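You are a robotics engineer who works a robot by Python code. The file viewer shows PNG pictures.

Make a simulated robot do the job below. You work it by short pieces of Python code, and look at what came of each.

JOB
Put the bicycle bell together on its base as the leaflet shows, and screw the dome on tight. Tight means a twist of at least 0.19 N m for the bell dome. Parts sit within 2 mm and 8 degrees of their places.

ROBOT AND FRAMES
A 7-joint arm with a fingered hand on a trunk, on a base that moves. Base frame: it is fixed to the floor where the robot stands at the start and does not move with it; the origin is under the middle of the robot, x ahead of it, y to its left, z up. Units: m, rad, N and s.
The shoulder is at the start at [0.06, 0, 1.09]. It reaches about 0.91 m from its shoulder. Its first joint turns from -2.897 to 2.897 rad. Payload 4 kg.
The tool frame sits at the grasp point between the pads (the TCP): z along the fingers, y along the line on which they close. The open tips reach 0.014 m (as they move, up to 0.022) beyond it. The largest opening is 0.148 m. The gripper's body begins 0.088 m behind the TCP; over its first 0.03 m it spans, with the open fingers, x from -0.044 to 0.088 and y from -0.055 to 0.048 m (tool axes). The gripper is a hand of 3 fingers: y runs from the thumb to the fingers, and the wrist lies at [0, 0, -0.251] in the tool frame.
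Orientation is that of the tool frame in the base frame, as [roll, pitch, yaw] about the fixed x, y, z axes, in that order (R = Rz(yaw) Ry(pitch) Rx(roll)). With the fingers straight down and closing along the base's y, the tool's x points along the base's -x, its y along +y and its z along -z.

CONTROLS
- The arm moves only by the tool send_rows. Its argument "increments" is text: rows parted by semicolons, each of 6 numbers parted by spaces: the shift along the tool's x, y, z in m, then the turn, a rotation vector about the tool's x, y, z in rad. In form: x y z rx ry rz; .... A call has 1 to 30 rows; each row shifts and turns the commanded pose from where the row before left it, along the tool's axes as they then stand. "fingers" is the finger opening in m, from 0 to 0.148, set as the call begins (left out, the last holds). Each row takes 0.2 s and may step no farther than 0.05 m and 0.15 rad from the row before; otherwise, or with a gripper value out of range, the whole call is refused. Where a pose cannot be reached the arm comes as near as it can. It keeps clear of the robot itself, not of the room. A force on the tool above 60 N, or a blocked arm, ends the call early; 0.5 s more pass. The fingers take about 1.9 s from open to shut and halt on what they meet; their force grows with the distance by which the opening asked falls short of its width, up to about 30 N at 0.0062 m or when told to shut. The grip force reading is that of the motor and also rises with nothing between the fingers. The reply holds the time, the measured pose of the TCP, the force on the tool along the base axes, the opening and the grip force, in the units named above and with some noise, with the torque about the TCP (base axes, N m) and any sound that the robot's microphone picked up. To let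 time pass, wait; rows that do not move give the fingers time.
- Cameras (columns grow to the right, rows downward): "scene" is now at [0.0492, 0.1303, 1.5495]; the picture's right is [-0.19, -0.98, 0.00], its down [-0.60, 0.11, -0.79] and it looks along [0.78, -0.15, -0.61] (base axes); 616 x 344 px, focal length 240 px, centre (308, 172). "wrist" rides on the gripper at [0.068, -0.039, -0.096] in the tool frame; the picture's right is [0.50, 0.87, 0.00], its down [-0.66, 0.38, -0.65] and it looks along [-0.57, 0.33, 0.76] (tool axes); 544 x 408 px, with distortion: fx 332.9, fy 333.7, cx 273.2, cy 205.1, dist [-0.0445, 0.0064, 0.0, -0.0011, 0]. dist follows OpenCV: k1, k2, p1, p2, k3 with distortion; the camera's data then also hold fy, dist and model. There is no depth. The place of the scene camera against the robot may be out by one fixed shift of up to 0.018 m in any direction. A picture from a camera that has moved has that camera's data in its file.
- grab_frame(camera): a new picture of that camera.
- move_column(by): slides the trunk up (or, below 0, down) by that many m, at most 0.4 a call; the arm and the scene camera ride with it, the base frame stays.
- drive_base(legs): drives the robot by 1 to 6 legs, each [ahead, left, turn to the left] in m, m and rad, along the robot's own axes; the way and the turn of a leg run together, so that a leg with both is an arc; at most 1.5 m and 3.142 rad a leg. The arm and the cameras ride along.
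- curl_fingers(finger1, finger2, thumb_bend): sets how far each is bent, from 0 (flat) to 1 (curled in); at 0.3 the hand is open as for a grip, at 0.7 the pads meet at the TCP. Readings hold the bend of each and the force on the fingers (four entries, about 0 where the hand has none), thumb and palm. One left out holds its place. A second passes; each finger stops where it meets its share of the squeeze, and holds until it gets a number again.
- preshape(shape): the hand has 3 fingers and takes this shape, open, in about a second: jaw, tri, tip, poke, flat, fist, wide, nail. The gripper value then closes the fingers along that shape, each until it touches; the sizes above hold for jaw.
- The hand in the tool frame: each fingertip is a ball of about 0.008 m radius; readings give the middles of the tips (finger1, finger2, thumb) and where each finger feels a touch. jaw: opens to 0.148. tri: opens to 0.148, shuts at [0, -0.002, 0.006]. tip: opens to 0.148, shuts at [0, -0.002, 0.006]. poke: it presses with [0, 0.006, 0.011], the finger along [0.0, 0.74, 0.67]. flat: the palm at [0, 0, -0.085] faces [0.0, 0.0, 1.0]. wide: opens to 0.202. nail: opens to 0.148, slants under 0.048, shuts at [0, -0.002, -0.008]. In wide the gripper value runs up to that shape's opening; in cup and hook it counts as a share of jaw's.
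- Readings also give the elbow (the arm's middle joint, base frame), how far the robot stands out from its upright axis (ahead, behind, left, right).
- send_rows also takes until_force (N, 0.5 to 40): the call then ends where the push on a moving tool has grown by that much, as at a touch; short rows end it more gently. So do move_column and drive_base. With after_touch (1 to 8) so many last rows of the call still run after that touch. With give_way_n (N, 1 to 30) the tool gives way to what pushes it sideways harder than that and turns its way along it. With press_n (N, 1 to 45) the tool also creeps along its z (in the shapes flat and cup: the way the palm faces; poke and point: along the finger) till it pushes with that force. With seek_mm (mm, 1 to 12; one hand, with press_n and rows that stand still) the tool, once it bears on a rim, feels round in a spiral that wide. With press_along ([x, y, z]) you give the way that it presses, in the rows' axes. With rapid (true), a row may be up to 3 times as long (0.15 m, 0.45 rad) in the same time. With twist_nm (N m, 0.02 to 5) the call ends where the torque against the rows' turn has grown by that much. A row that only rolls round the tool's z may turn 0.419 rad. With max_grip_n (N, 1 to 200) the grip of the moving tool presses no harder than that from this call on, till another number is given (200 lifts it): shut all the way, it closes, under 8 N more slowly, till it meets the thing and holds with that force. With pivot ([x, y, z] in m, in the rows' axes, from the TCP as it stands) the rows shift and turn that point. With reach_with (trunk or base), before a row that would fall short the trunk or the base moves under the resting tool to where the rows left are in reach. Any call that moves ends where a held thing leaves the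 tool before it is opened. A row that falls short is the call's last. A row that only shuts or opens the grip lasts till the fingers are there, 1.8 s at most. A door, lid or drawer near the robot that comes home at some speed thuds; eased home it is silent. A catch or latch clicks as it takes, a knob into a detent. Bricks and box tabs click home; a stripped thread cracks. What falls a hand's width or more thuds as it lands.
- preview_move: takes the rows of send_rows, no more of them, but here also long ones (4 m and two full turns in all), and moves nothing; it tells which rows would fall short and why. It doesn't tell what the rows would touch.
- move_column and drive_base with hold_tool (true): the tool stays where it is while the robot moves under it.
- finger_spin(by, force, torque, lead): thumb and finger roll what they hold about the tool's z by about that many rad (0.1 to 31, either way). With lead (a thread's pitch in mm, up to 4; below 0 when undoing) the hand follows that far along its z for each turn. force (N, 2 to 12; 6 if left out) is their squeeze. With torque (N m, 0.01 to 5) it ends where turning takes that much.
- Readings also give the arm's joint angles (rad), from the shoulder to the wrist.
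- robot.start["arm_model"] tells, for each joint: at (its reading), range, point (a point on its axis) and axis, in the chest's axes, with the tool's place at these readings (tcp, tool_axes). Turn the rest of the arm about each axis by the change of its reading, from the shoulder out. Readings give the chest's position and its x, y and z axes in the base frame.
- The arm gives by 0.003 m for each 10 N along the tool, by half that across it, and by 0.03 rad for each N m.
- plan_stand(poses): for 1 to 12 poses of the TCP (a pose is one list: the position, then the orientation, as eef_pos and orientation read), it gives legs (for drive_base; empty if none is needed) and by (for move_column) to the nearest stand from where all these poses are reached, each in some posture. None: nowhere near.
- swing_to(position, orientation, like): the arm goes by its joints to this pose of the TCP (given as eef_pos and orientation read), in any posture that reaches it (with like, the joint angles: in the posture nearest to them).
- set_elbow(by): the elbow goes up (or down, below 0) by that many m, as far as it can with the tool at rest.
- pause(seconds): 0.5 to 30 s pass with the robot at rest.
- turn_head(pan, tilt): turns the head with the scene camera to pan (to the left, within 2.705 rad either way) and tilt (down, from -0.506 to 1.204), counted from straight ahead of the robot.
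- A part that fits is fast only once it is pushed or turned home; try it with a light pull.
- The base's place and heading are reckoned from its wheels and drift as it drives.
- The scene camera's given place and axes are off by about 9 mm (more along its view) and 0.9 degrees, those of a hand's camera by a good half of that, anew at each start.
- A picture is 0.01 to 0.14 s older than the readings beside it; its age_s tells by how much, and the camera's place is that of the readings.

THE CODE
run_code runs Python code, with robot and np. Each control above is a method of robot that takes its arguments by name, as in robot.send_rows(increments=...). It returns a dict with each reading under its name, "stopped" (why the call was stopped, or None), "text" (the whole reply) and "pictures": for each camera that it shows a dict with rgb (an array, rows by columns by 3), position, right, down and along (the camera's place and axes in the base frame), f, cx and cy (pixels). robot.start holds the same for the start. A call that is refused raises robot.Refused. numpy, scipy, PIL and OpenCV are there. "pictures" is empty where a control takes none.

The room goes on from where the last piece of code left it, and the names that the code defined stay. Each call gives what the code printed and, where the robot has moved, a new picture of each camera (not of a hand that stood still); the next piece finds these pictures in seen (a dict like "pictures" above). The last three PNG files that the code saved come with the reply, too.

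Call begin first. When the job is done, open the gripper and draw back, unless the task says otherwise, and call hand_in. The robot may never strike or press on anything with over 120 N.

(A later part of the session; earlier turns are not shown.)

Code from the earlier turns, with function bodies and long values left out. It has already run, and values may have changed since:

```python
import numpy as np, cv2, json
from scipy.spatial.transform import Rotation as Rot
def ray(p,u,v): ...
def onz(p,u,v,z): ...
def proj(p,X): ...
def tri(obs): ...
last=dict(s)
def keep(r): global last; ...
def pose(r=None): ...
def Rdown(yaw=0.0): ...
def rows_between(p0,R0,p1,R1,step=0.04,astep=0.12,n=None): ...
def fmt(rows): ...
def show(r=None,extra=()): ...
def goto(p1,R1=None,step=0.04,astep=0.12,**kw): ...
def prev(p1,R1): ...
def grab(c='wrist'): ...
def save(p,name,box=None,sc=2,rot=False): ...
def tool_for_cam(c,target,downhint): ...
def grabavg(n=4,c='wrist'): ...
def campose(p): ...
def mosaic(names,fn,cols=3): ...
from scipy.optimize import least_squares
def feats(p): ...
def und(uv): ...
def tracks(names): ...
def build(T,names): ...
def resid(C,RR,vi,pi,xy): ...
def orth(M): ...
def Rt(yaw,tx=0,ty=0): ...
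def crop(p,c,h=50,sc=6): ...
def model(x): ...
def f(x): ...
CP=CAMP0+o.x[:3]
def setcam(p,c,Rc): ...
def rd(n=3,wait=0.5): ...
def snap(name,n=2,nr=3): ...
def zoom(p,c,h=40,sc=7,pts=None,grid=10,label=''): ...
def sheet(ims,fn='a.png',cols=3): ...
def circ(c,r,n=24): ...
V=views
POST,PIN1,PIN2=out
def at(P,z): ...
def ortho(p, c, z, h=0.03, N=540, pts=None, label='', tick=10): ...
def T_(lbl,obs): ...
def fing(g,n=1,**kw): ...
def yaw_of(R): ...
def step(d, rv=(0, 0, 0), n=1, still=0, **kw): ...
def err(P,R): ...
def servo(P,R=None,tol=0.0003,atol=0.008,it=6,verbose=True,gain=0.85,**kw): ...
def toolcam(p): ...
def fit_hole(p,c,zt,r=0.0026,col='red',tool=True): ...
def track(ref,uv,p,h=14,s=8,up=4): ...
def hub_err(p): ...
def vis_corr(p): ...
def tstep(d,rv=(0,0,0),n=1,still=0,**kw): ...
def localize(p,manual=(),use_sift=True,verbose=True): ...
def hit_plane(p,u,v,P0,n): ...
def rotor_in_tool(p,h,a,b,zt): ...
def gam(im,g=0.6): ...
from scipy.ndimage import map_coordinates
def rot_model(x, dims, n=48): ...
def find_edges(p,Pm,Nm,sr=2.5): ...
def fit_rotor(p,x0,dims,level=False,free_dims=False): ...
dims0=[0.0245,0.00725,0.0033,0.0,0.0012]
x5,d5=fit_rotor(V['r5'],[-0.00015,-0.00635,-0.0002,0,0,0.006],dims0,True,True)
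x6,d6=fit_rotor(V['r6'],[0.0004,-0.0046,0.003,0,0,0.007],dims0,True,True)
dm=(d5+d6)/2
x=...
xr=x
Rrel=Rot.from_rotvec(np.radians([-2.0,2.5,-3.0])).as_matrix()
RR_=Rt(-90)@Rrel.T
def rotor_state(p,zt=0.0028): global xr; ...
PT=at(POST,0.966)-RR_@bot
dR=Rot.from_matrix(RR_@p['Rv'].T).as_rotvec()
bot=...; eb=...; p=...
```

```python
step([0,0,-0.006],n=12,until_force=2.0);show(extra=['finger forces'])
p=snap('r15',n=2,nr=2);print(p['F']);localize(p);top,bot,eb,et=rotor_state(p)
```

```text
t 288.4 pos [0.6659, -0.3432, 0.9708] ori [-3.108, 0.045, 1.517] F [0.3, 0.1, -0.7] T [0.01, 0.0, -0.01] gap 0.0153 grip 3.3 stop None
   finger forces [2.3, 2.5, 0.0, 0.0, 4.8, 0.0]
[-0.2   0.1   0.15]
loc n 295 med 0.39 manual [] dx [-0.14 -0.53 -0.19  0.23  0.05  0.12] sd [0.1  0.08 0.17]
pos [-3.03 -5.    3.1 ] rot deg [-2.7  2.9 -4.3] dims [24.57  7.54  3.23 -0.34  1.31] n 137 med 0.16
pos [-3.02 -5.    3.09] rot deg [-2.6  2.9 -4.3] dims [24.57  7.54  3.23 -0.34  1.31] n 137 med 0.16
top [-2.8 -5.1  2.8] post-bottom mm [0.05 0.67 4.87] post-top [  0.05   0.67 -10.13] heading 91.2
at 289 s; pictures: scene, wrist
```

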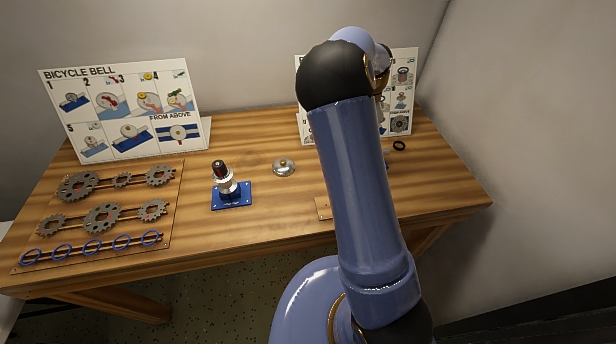

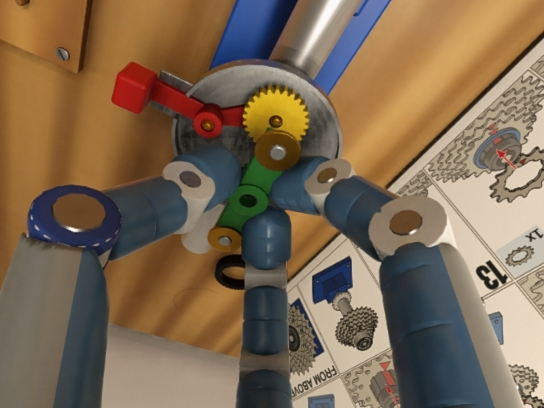

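```python
step([0,0.0003,-0.0112],n=16,until_force=2.2);show(extra=['finger forces'])
p=snap('r16',n=2,nr=2);print(p['F']);localize(p);top,bot,eb,et=rotor_state(p)
sheet([gam(zoom(p,(250,180),85,6,grid=10,pts=[[PIN1,PIN2,POST]]))],'c.png',cols=1)
```

```text
t 293.5 pos [0.6653, -0.3429, 0.9595] ori [-3.108, 0.045, 1.519] F [1.1, -1.6, 1.1] T [-0.03, -0.04, 0.0] gap 0.0152 grip 4.3 stop stopped in row 16: the force on the tool changed by as much as was asked; the commanded pose now lies on the row's line, as far along as the tool got
   finger forces [3.1, 3.8, 0.0, 0.0, 4.8, 0.0]
[ 2.75 -1.2   0.05]
loc n 252 med 0.4 manual [] dx [-0.04 -0.22 -0.2   0.09 -1.61 -1.24] sd [0.11 0.08 0.18]
pos [-3.19 -4.91  2.12] rot deg [-2.7  2.2 -4.4] dims [24.57  7.54  3.23 -0.34  1.31] n 117 med 0.18
pos [-3.19 -4.91  2.12] rot deg [-2.8  2.2 -4.4] dims [24.57  7.54  3.23 -0.34  1.31] n 117 med 0.19
top [-3.72 -4.67  2.8 ] post-bottom mm [ 0.14  0.95 16.36] post-top [0.16 0.94 1.36] heading 91.3
at 295 s; pictures: scene, wrist, c.png
```

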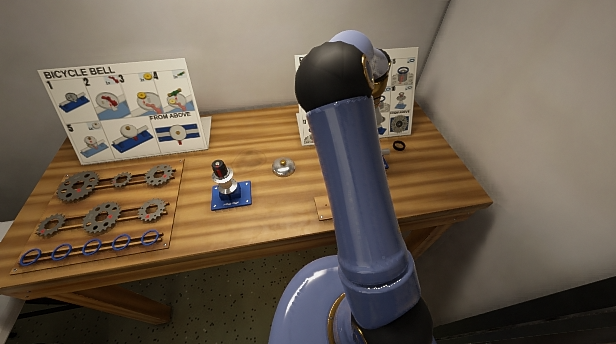

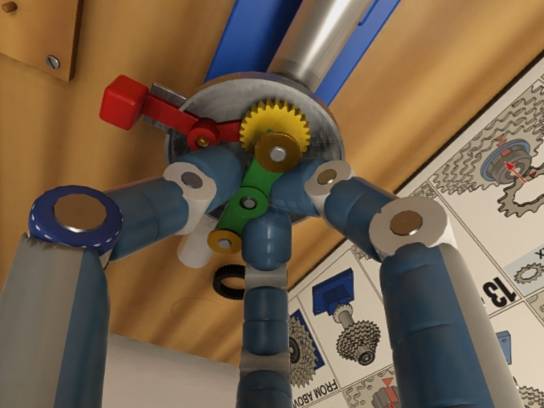

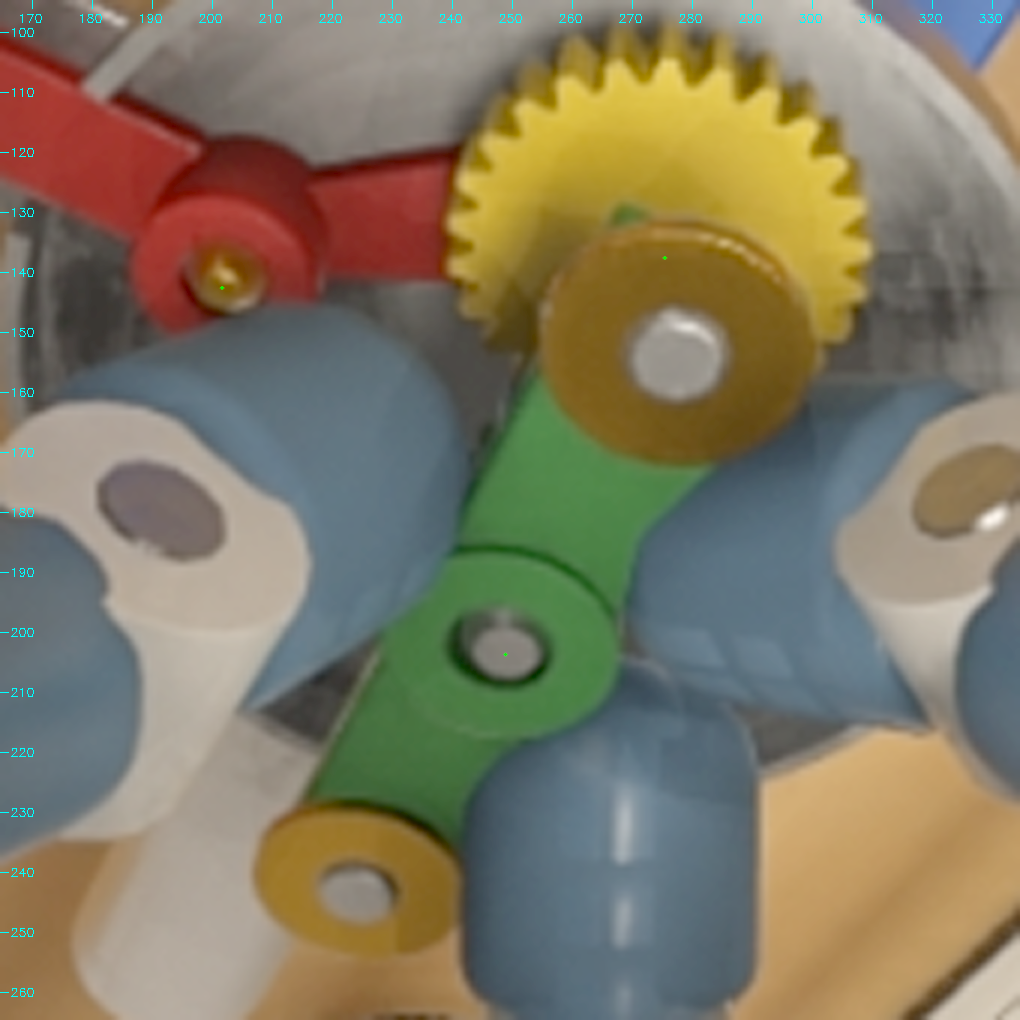

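```python
def mf(n=4): 
    r=keep(robot.pause(seconds=n*0.25));return r.get('mean force',r['ft_force'])
step([0.0006,-0.0002,0],n=1,still=3);print(last.get('mean force'))
step([0,0,-0.0038],n=8,until_force=2.2);show(extra=['finger forces','touch'])
p=snap('r17',n=2,nr=2);print(p['F']);localize(p);top,bot,eb,et=rotor_state(p)
sheet([gam(zoom(p,(250,180),85,6,grid=10,pts=[[PIN1,PIN2,POST]]))],'c.png',cols=1)
```

```text
[1.03, -0.77, 0.41]
t 297.3 pos [0.6661, -0.343, 0.9565] ori [-3.108, 0.043, 1.517] F [-0.2, -0.4, -0.4] T [0.02, -0.01, -0.01] gap 0.0151 grip 2.7 stop None
   finger forces [2.0, 2.9, 0.0, 0.0, 4.9, 0.1]
   touch [[0.0075, 0.0004, 0.0058], [-0.0127, 0.0009, 0.0048], [-0.0023, -0.0128, 0.0062]]
[ 0.55 -0.6   0.05]
loc n 239 med 0.44 manual [] dx [-0.13 -0.1  -0.34 -2.18 -0.7  -0.16] sd [0.11 0.08 0.18]
pos [-3.1  -5.07  2.69] rot deg [-2.5  2.2 -4.1] dims [24.57  7.54  3.23 -0.34  1.31] n 119 med 0.22
pos [-3.09 -5.07  2.68] rot deg [-2.5  2.2 -4.1] dims [24.57  7.54  3.23 -0.34  1.31] n 119 med 0.2
top [-3.18 -5.03  2.8 ] post-bottom mm [-0.24  0.42 19.31] post-top [-0.22  0.41  4.31] heading 90.9
at 298 s; pictures: scene, wrist, c.png
```

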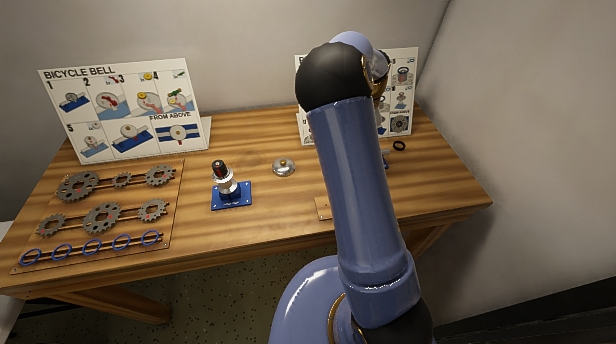

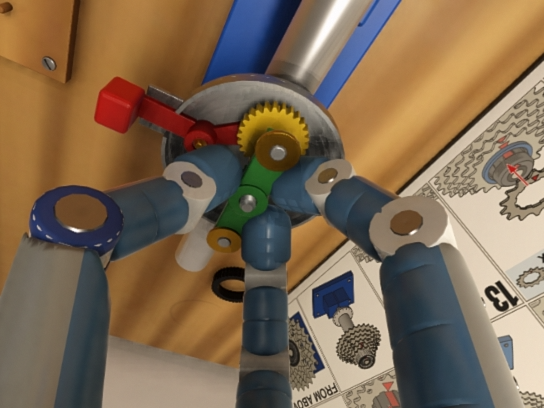

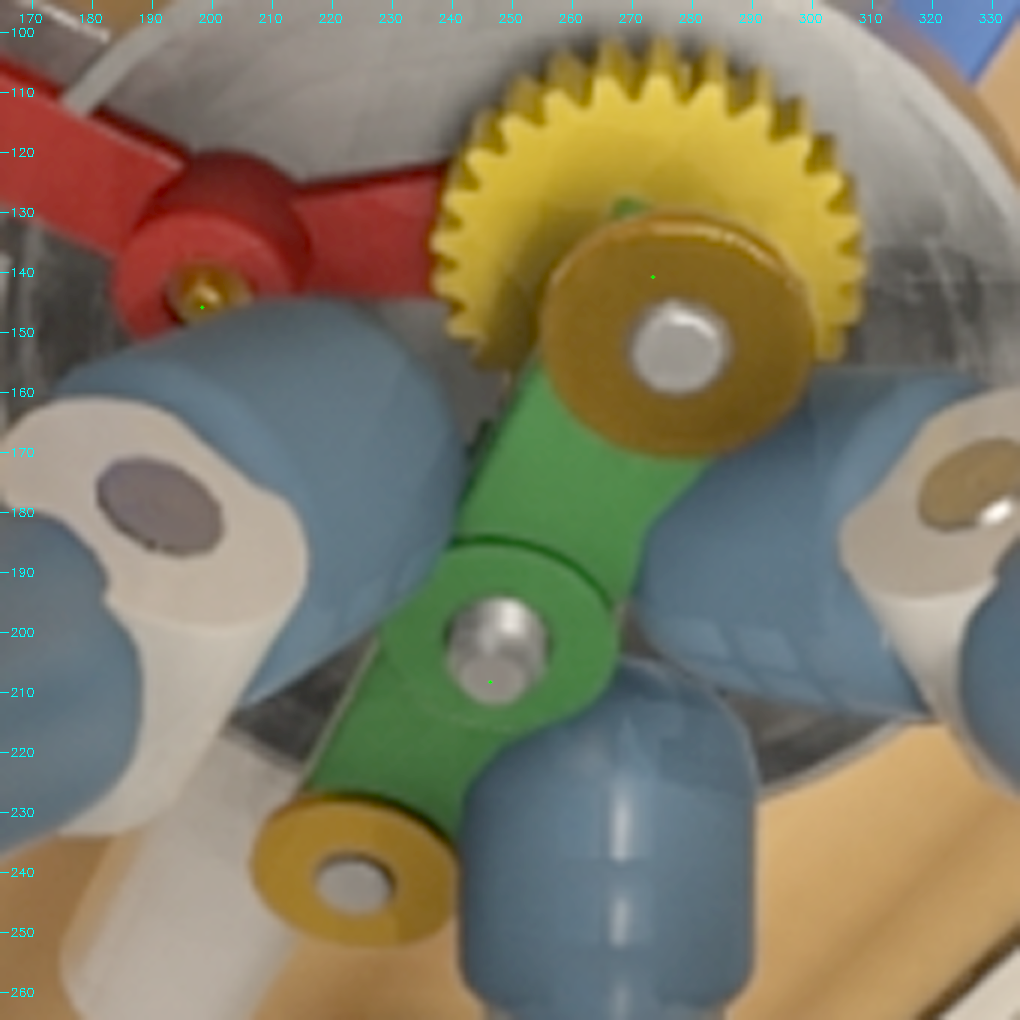

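```python
step([0,0,-0.002],n=5,until_force=1.8);show(extra=['finger forces','touch'])
step([0,0,0.0003],n=1,still=1)
r=fing(0.028,3);show(extra=['finger forces','touch'])
r=fing(0.042,3);show(extra=['finger forces','touch'])
p=snap('r18',n=2,nr=1);localize(p)
sheet([gam(zoom(p,(250,180),85,6,grid=10,pts=[[PIN1,PIN2,POST],circ(at(POST,0.945),0.0074),np.vstack([circ(at(POST,0.945)+[0,s_*0.02457,0],0.0075) for s_ in(1,-1)])]))],'c.png',cols=1)
```

```text
t 299.6 pos [0.666, -0.3434, 0.9533] ori [-3.108, 0.043, 1.517] F [0.1, 0.0, 1.7] T [-0.01, 0.01, 0.03] gap 0.0151 grip 3.7 stop None
   finger forces [2.9, 2.8, 0.1, 0.0, 5.0, 0.0]
   touch [[0.0085, 0.0003, 0.0079], [-0.0121, 0.001, 0.006], [-0.0022, -0.0127, 0.006]]
t 301.7 pos [0.6659, -0.3434, 0.9532] ori [-3.108, 0.043, 1.517] F [0.2, -0.2, -0.6] T [0.0, 0.02, -0.01] gap 0.0296 grip 0.0 stop None
   finger forces [0.0, 0.0, 0.0, 0.1, 0.0, 0.1]
   touch None
t 302.8 pos [0.6659, -0.3434, 0.9532] ori [-3.108, 0.043, 1.517] F [-0.6, 1.2, 0.6] T [0.0, -0.02, 0.01] gap 0.042 grip 0.1 stop None
   finger forces [0.1, 0.1, 0.1, 0.0, 0.0, 0.0]
   touch None
loc n 237 med 0.41 manual [] dx [ 0.22  0.31  0.32 -1.55 -0.38  0.18] sd [0.11 0.09 0.18]
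at 303 s; pictures: scene, wrist, c.png
```

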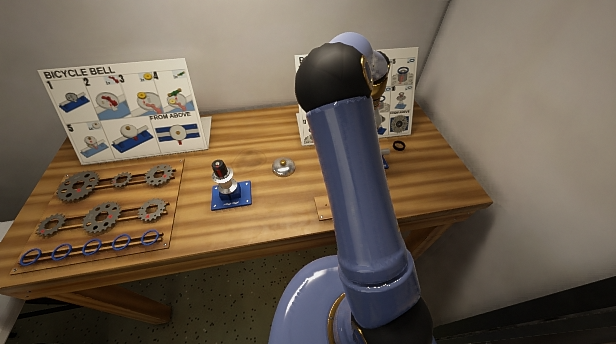

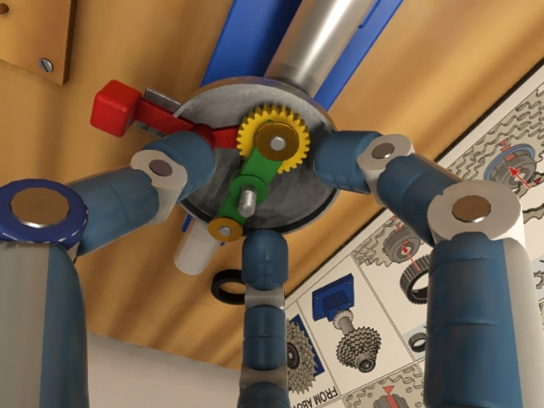

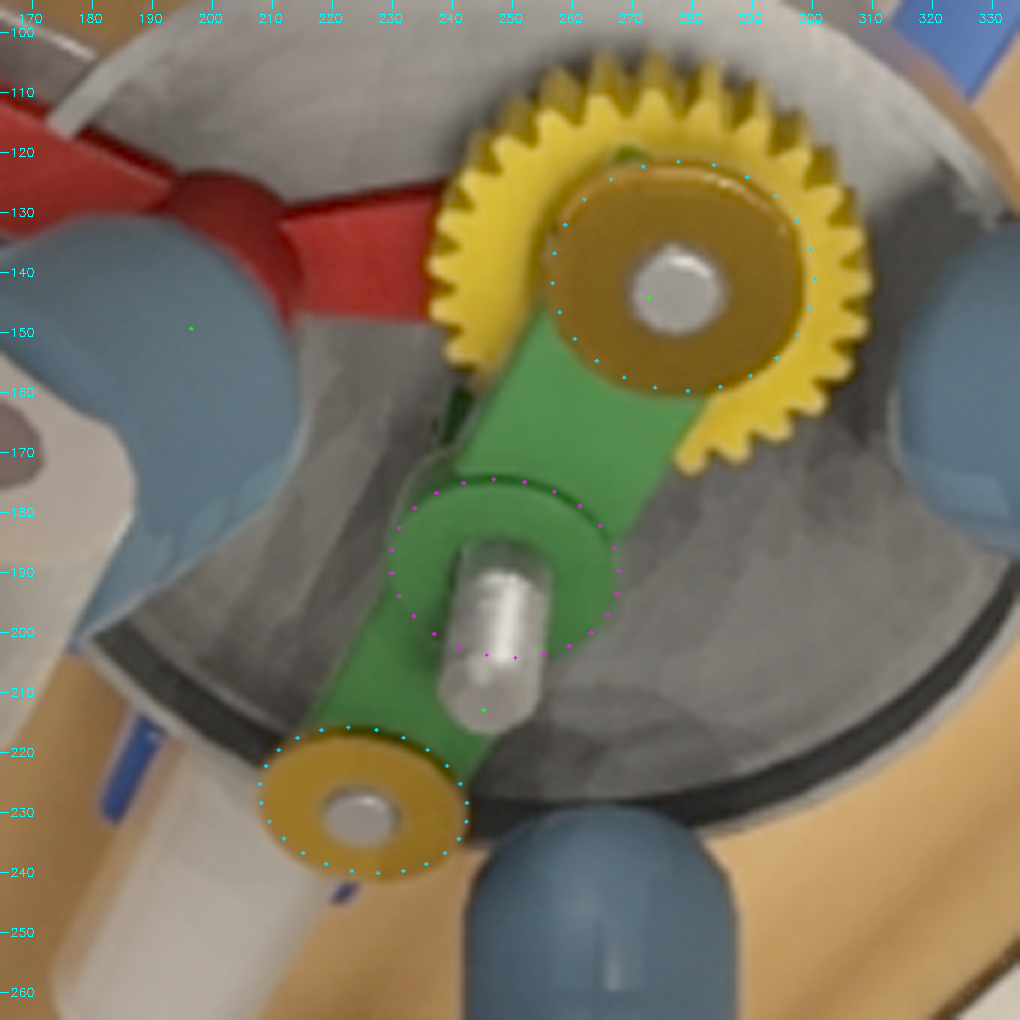

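```python
fing(0.055,1)
step([0,0,0.04],n=8,until_force=4);show()
fing(0.09,1)
goto([0.655,-0.345,0.99],Rt(-30));p1=snap('a1',nr=1);localize(p1)
goto([0.61,-0.345,0.99],Rt(-30));p2=snap('a2',nr=1);localize(p2)
mp=[[PIN1,PIN2,POST],circ(at(POST,0.945),0.0074),np.vstack([circ(at(POST,0.945)+[0,s_*0.02457,0],0.0075) for s_ in(1,-1)])]
sheet([zoom(p,proj(p,at(POST,0.94)-[0.008,0,0])[0],100,4,grid=20,pts=mp) for p in(p1,p2)],'a.png',cols=2)
goto([0.69,-0.10,0.99],Rt(-30))
goto([0.705,-0.096,0.95],Rt(-30));snap('d2',nr=1)
goto([0.66,-0.096,0.93],Rt(-30));snap('d3',nr=1)
goto([0.705,-0.096,0.95],Rt(-30))
goto([0.705,-0.096,0.95],Rt(-120));snap('d4',nr=1);show(extra=['joint angles'])
D0=T_('knob',[('d0',277,122),('d1',280,110)])
sheet([zoom(V[n],proj(V[n],D0-[0,0,0.015])[0],90,3,grid=20,label=n) for n in['d0','d1','d2','d3','d4']],'b.png')
```

```text
t 306.1 pos [0.6645, -0.3431, 0.9933] ori [-3.108, 0.043, 1.517] F [0.1, -0.2, -0.5] T [-0.01, 0.03, -0.02] gap 0.0543 grip 0.2 stop None
loc n 726 med 0.25 manual [] dx [ 0.46 -0.89 -1.13 -2.53 -0.2  -0.84] sd [0.05 0.07 0.11]
loc n 618 med 0.23 manual [] dx [ 1.33  0.48  0.3  -2.76  0.78  1.44] sd [0.07 0.1  0.16]
t 320.2 pos [0.7049, -0.0944, 0.9515] ori [3.141, -0.006, 1.052] F [0.0, -0.8, -0.7] T [0.03, -0.01, 0.01] gap 0.0893 grip 0.1 stop None
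   joint angles [-0.735, 0.787, -0.831, 1.491, 0.62, 1.136, 0.305]
knob [695.2 -93.  894.4] err 1.2
at 320 s; pictures: scene, wrist, a.png, b.png
```

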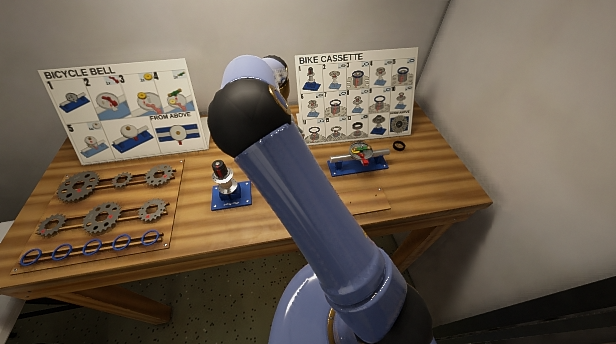

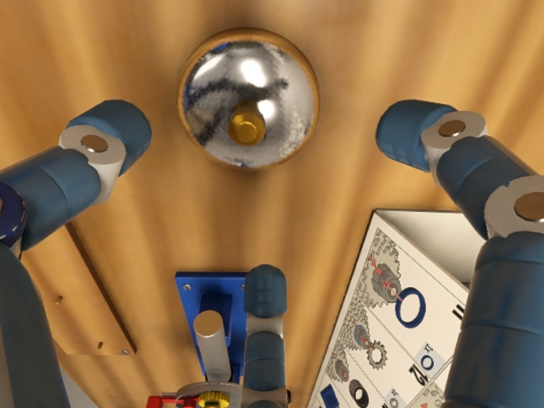

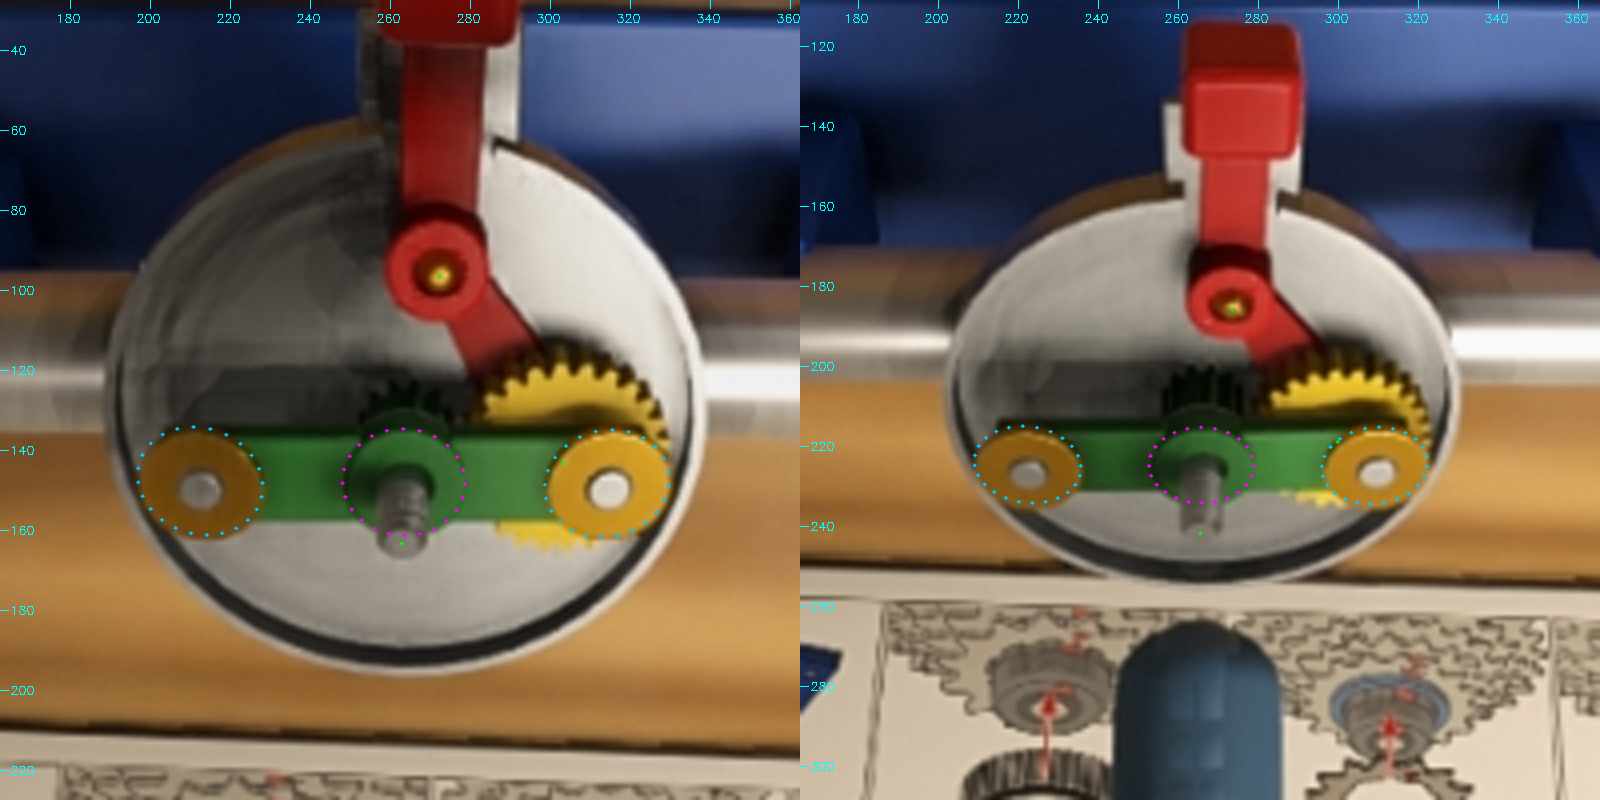

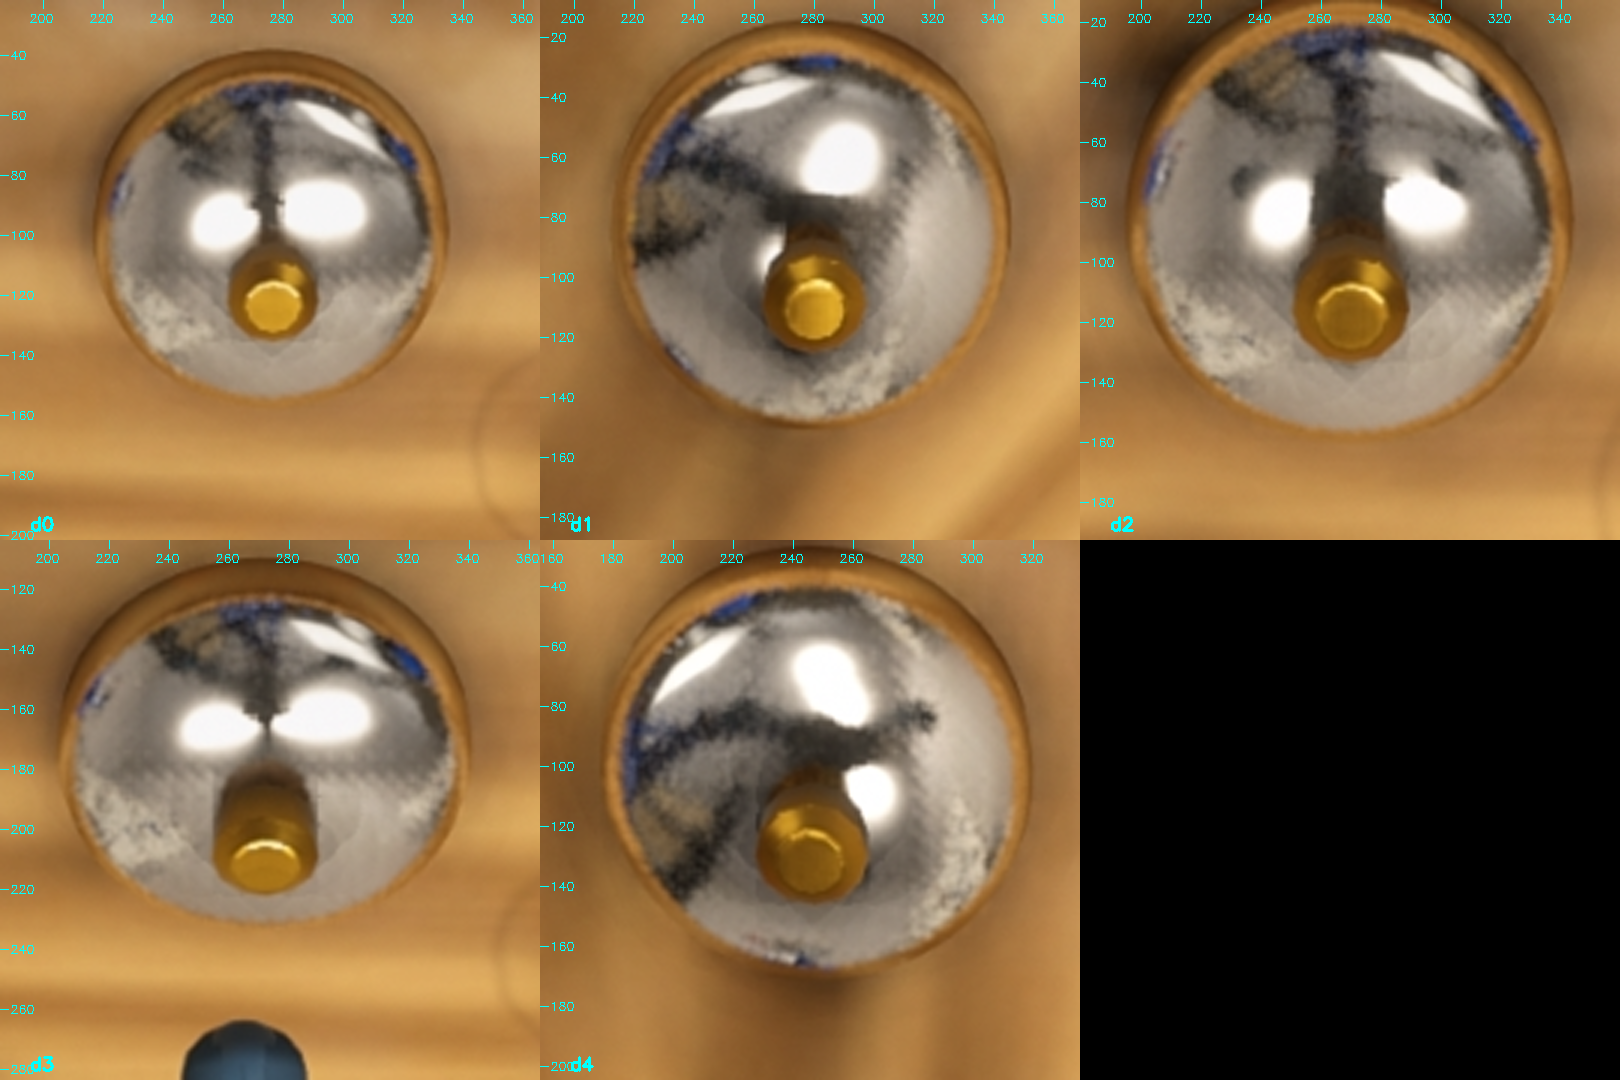

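```python
for n in('d0','d1','d2','d3','d4'):
    try: localize(V[n])
    except Exception as ex: print(n,ex)
D0=T_('knob',[('d0',277,124),('d1',280.3,111),('d2',270,118),('d3',272,213),('d4',246.3,131.5)])
T_('table corner',[('d0',183.5,200),('d1',319.5,223),('d4',374,209)])
ZT=0.864
pts=[circ(D0,0.005,16),circ(D0-[0,0,0.004],0.008,24),circ(at(D0,ZT),0.037,60),circ(at(D0,ZT+0.024),0.008,24)]
sheet([zoom(V[n],proj(V[n],D0-[0,0,0.018])[0],80,5,grid=20,label=n,pts=pts) for n in['d2','d3','d4','t5']],'b.png',cols=2)
```

```text
loc n 117 med 0.5 manual [] dx [-0.53 -0.33  0.6  -1.93  0.15  0.62] sd [0.24 0.2  0.28]
loc n 87 med 0.66 manual [] dx [-0.69 -0.12 -0.54 -1.84  0.26  0.41] sd [0.23 0.15 0.25]
loc n 39 med 0.6 manual [] dx [-0.9  -0.24  0.76 -0.01 -0.74 -2.68] sd [0.32 0.24 0.3 ]
loc n 50 med 0.64 manual [] dx [ 0.02  0.8   0.91 -0.05 -1.74  0.26] sd [0.35 0.26 0.33]
loc n 26 med 1.07 manual [] dx [-0.12  0.62 -0.39  1.1   0.96  0.03] sd [0.28 0.33 0.36]
knob [695.4 -93.4 895.2] err 0.6
table corner [ 783.7 -172.2  862.9] err 1.2
at 320 s; pictures: b.png
```

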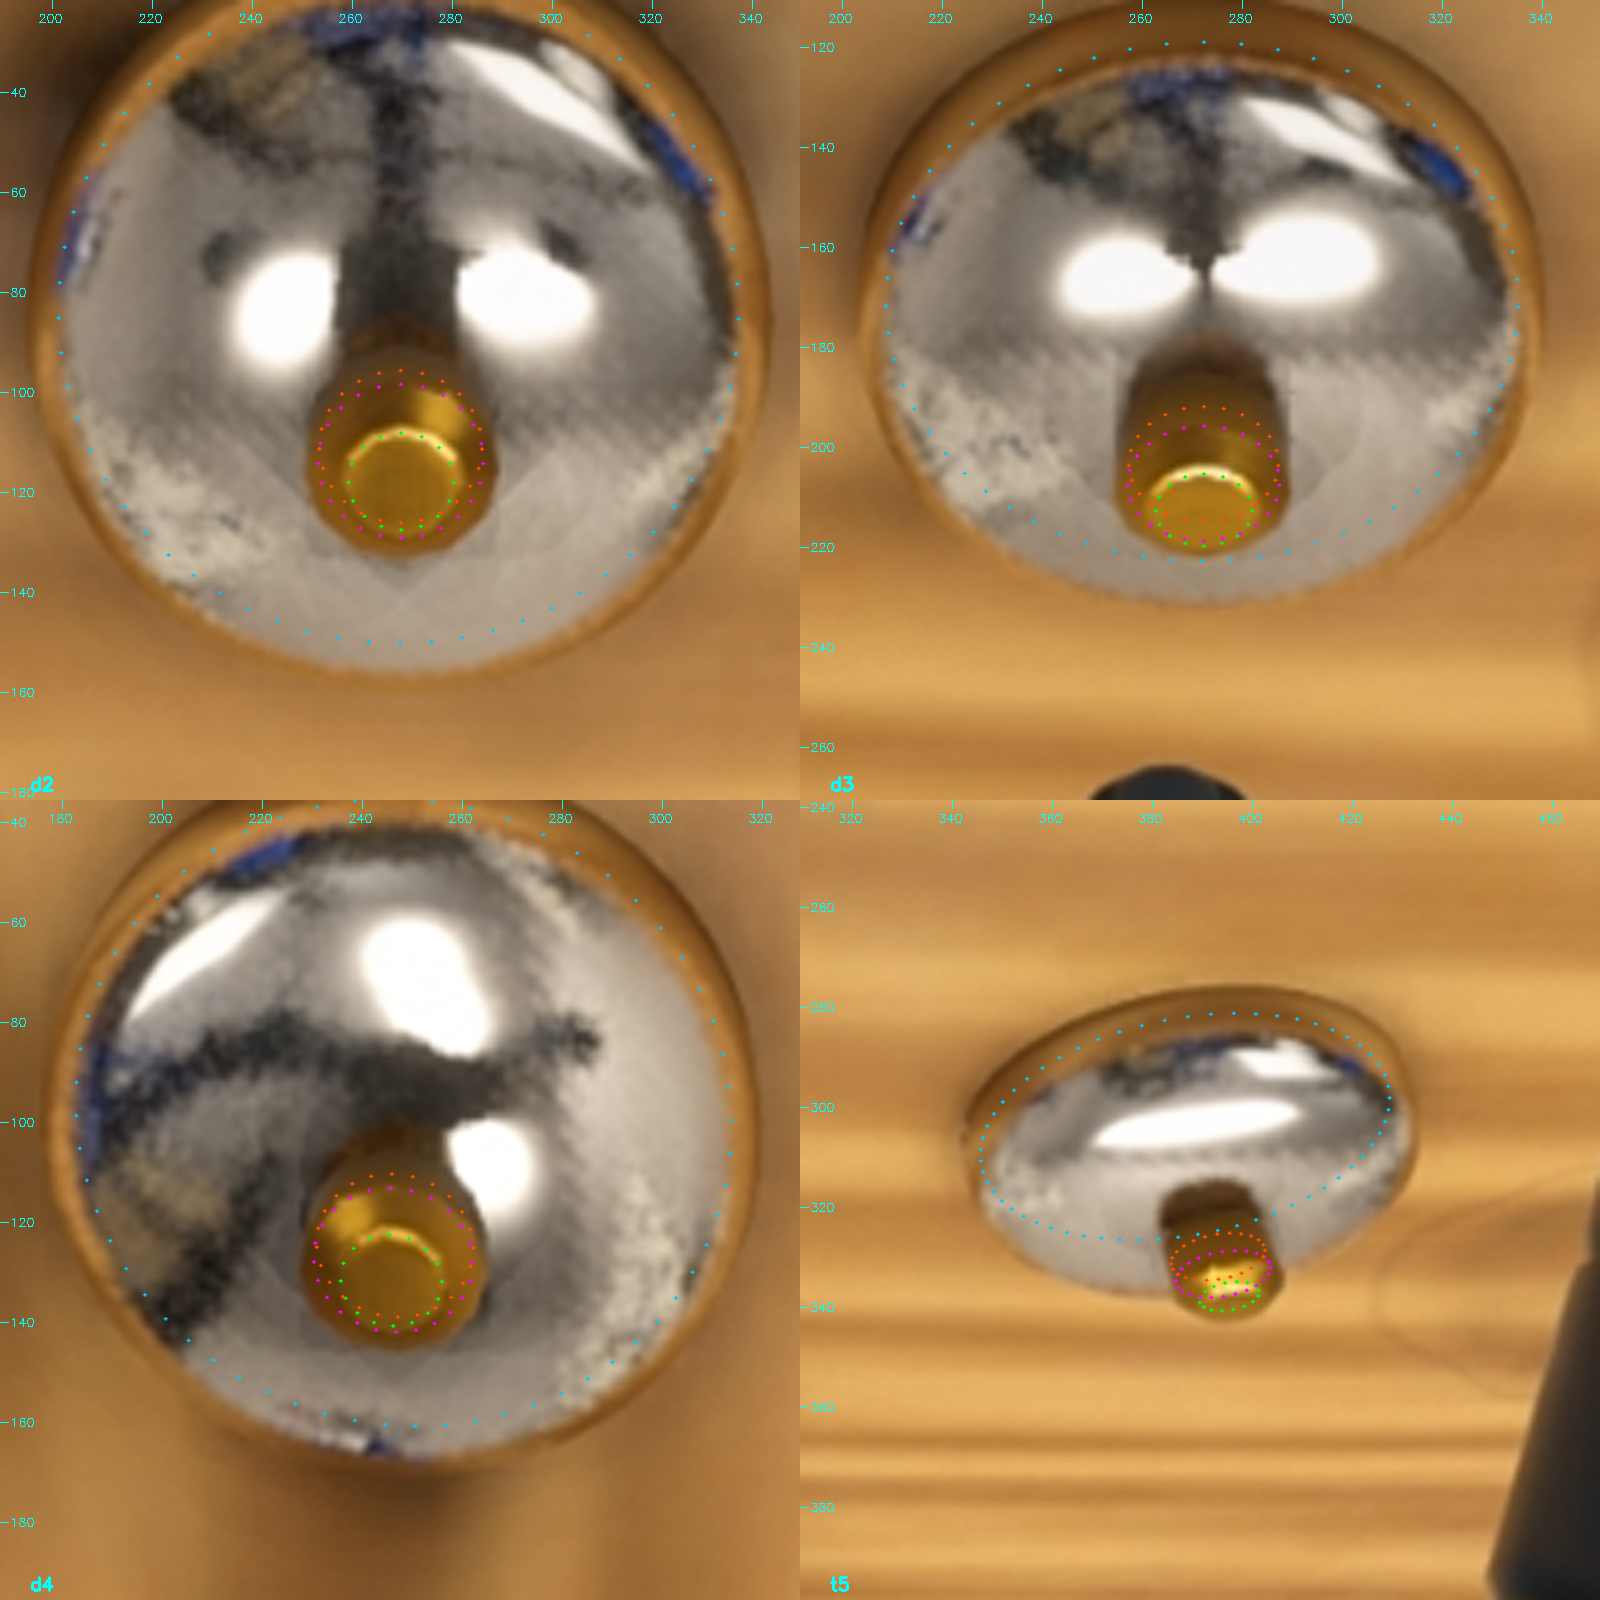

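```python
fing(0.04,1)
RD=Rt(40)
goto([0.6954,-0.0934,0.95],Rt(-40));goto([0.6954,-0.0934,0.95],RD);
keep(robot.pause(seconds=0.5));goto([0.6954,-0.0934,0.915],RD,step=0.01)
p=snap('d5',nr=1);show(extra=['joint angles'])
pts=[circ(D0,0.0053,16),circ(D0-[0,0,0.003],0.0093,24),circ(at(D0,0.860),0.0397,60),circ(at(D0,0.879),0.0093,24)]
sheet([zoom(p,(264,160),100,5,grid=10,pts=pts)],'b.png',cols=1)
```

```text
t 329.6 pos [0.6952, -0.0918, 0.9132] ori [3.14, 0.0, -2.442] F [1.1, 0.1, 0.1] T [0.02, -0.02, -0.01] gap 0.0393 grip 0.0 stop None
   joint angles [-0.351, 0.672, -0.195, 1.562, 0.155, 0.922, -2.166]
at 330 s; pictures: scene, wrist, b.png
```

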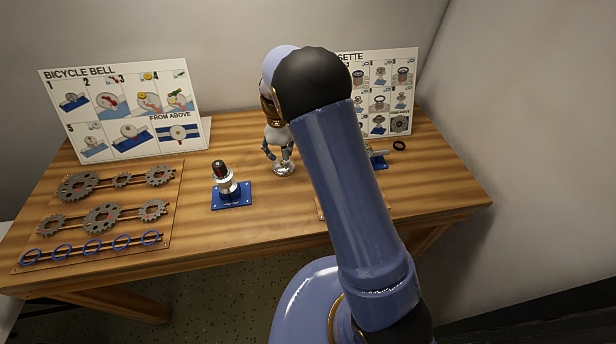

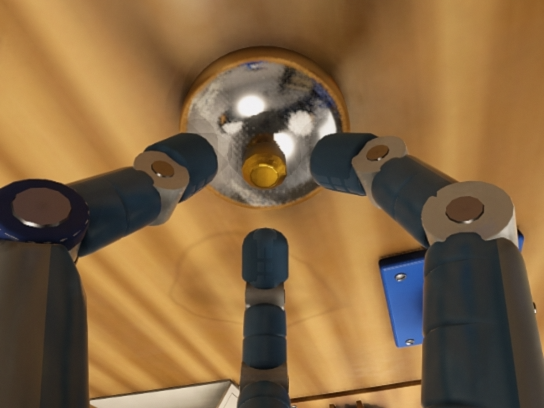

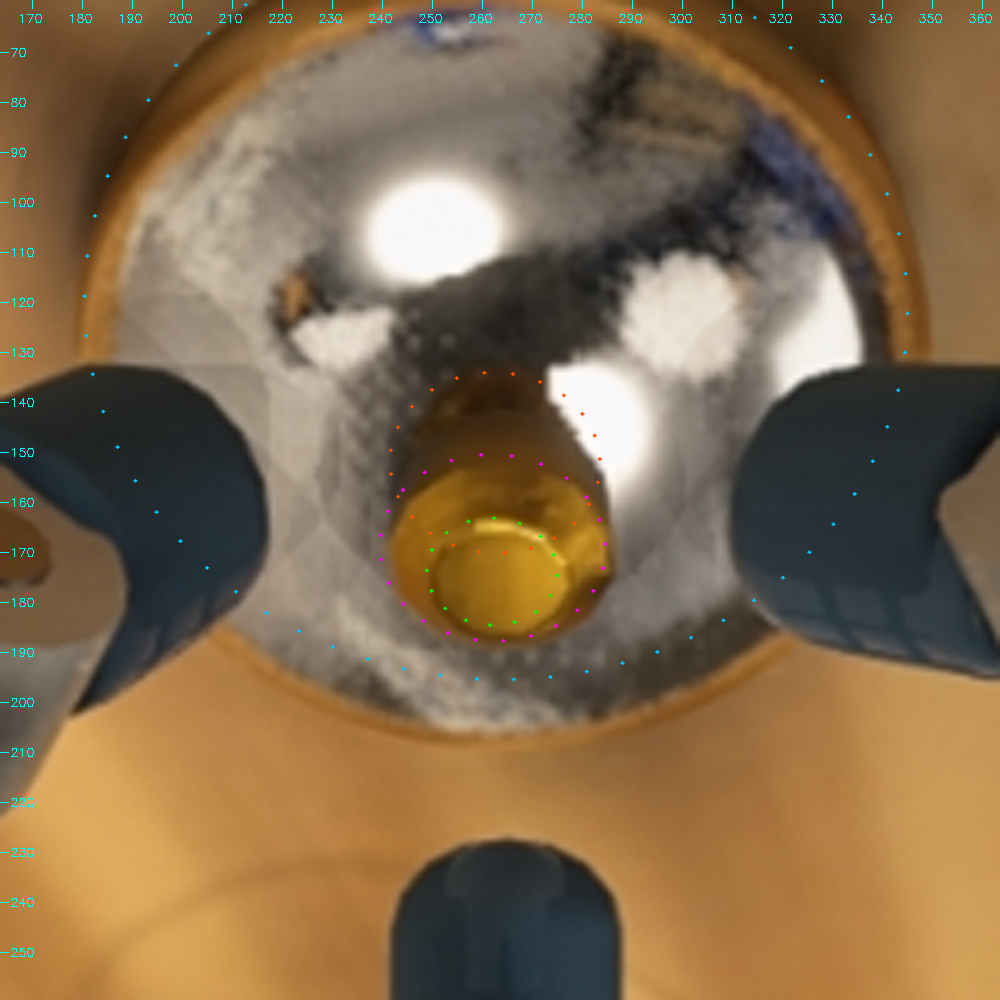

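```python
kT=onz(toolcam(p),263.7,175,0.9140-D0[2]);print(kT*1000)
tstep([kT[0],kT[1],0.004],n=2,fingers=0.026,still=2)
tstep([0,0,0.012],n=6,until_force=2.5);show()
tstep([0,0,0.008],n=16,until_force=1.8);show(extra=['finger forces','touch'])
p=snap('d6',nr=2);print(p['F']);show(extra=['finger forces','touch'])
sheet([zoom(p,(264,190),70,7,grid=10,pts=[[p['tcp']+p['R']@[0,0,z] for z in(-0.003,-0.002,-0.001,0)]])],'b.png',cols=1)
```

```text
[ 0.3051 -0.2758 18.7892]
t 332.2 pos [0.6948, -0.0933, 0.8983] ori [3.14, 0.0, -2.442] F [0.1, 0.0, 0.4] T [-0.01, -0.03, 0.02] gap 0.0257 grip 0.1 stop None
t 333.8 pos [0.6943, -0.0934, 0.8952] ori [3.14, 0.0, -2.442] F [-0.3, 0.4, 0.9] T [0.0, 0.02, 0.0] gap 0.0257 grip 0.0 stop stopped in row 6: the force on the tool changed by as much as was asked; the commanded pose now lies on the row's line, as far along as the tool got
   finger forces [0.6, 0.0, 0.0, 0.1, 0.1, 0.0]
   touch [[0.0162, 0.0128, 0.015], None, None]
[-0.3   0.8   0.95]
t 334.9 pos [0.694, -0.0934, 0.8954] ori [3.14, 0.0, -2.442] F [-0.2, 1.7, 0.9] T [0.02, 0.01, -0.02] gap 0.0255 grip 0.1 stop None
   finger forces [1.3, 0.0, 0.1, 0.0, 0.0, 0.0]
   touch [[0.0161, 0.0131, 0.0152], None, None]
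at 335 s; pictures: scene, wrist, b.png
```

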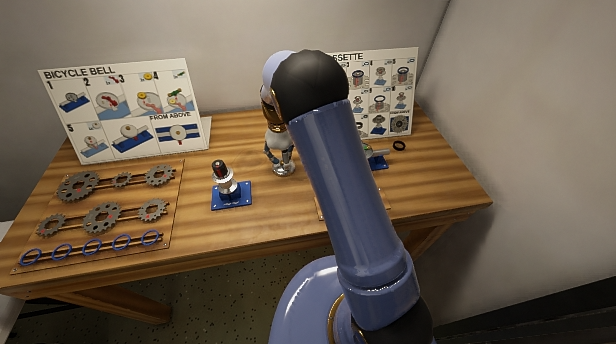

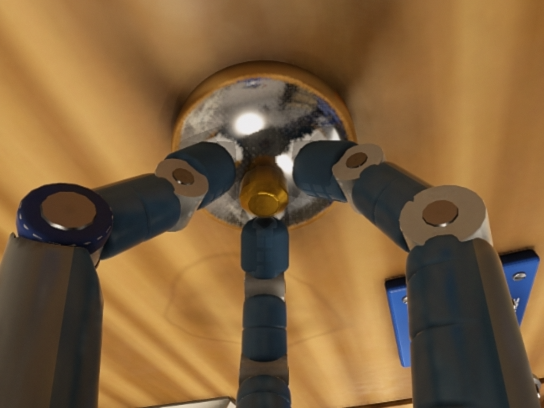

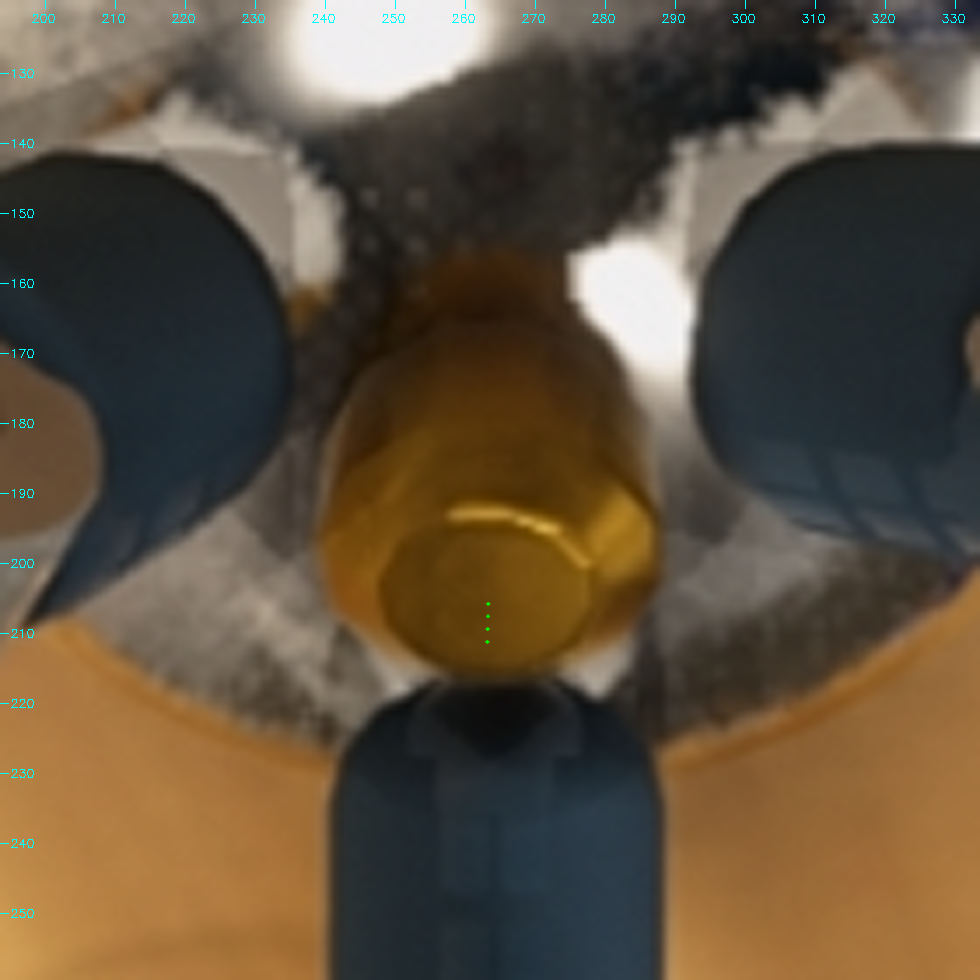

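```python
tstep([0,0,-0.0006],n=1,still=1)
fing(0.0,4,max_grip_n=12);show(extra=['finger forces','touch','fingertips','mean force'])
pa=snap('d7',nr=2);print(pa['F'],pa['tips']);show(extra=['finger forces','touch'])
tstep([0,0,-0.012],n=6,still=1)
pb=snap('d8',nr=2);print(pb['F'],pb['tips']);show(extra=['finger forces','touch'])
sheet([gam(zoom(q,(264,150),100,4,grid=20)) for q in(pa,pb)],'b.png',cols=2)
```

```text
t 337.4 pos [0.6953, -0.0926, 0.8962] ori [3.14, 0.0, -2.442] F [-0.1, -1.4, 0.0] T [-0.01, 0.01, 0.03] gap 0.0141 grip 11.8 stop None
   finger forces [11.1, 10.1, 0.0, 0.0, 10.7, 0.1]
   touch [[0.0074, 0.0064, 0.0065], [-0.0074, 0.0045, 0.0066], [-0.0002, -0.0092, 0.0068]]
   fingertips [[0.0131, 0.0065, 0.0062], [-0.0129, 0.007, 0.0037], [-0.0007, -0.0141, 0.0058]]
   mean force [-0.22, -0.31, 0.42]
[ 0.3  -0.35  0.1 ] [[ 0.0131  0.0065  0.0062]
 [-0.0129  0.007   0.0037]
 [-0.0007 -0.0141  0.0058]]
t 338.4 pos [0.6953, -0.0926, 0.8962] ori [3.14, 0.0, -2.442] F [1.0, -1.0, -0.2] T [0.0, 0.04, 0.02] gap 0.0141 grip 12.2 stop None
   finger forces [11.1, 10.1, 0.0, 0.0, 10.7, 0.1]
   touch [[0.0081, 0.0055, 0.0073], [-0.007, 0.0038, 0.0055], [-0.0002, -0.0086, 0.0063]]
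[-0.35  1.   -0.9 ] [[ 0.0131  0.0065  0.0062]
 [-0.0129  0.007   0.0037]
 [-0.0007 -0.0141  0.0058]]
t 340.9 pos [0.6958, -0.094, 0.9089] ori [3.14, 0.0, -2.442] F [0.3, 1.3, -0.8] T [-0.02, -0.03, 0.02] gap 0.014 grip 11.9 stop None
   finger forces [11.2, 9.8, 0.0, 0.0, 11.2, 0.1]
   touch [[0.0078, 0.0047, 0.0057], [-0.0076, 0.0036, 0.0066], [0.0001, -0.009, 0.0064]]
at 341 s; pictures: scene, wrist, b.png
```

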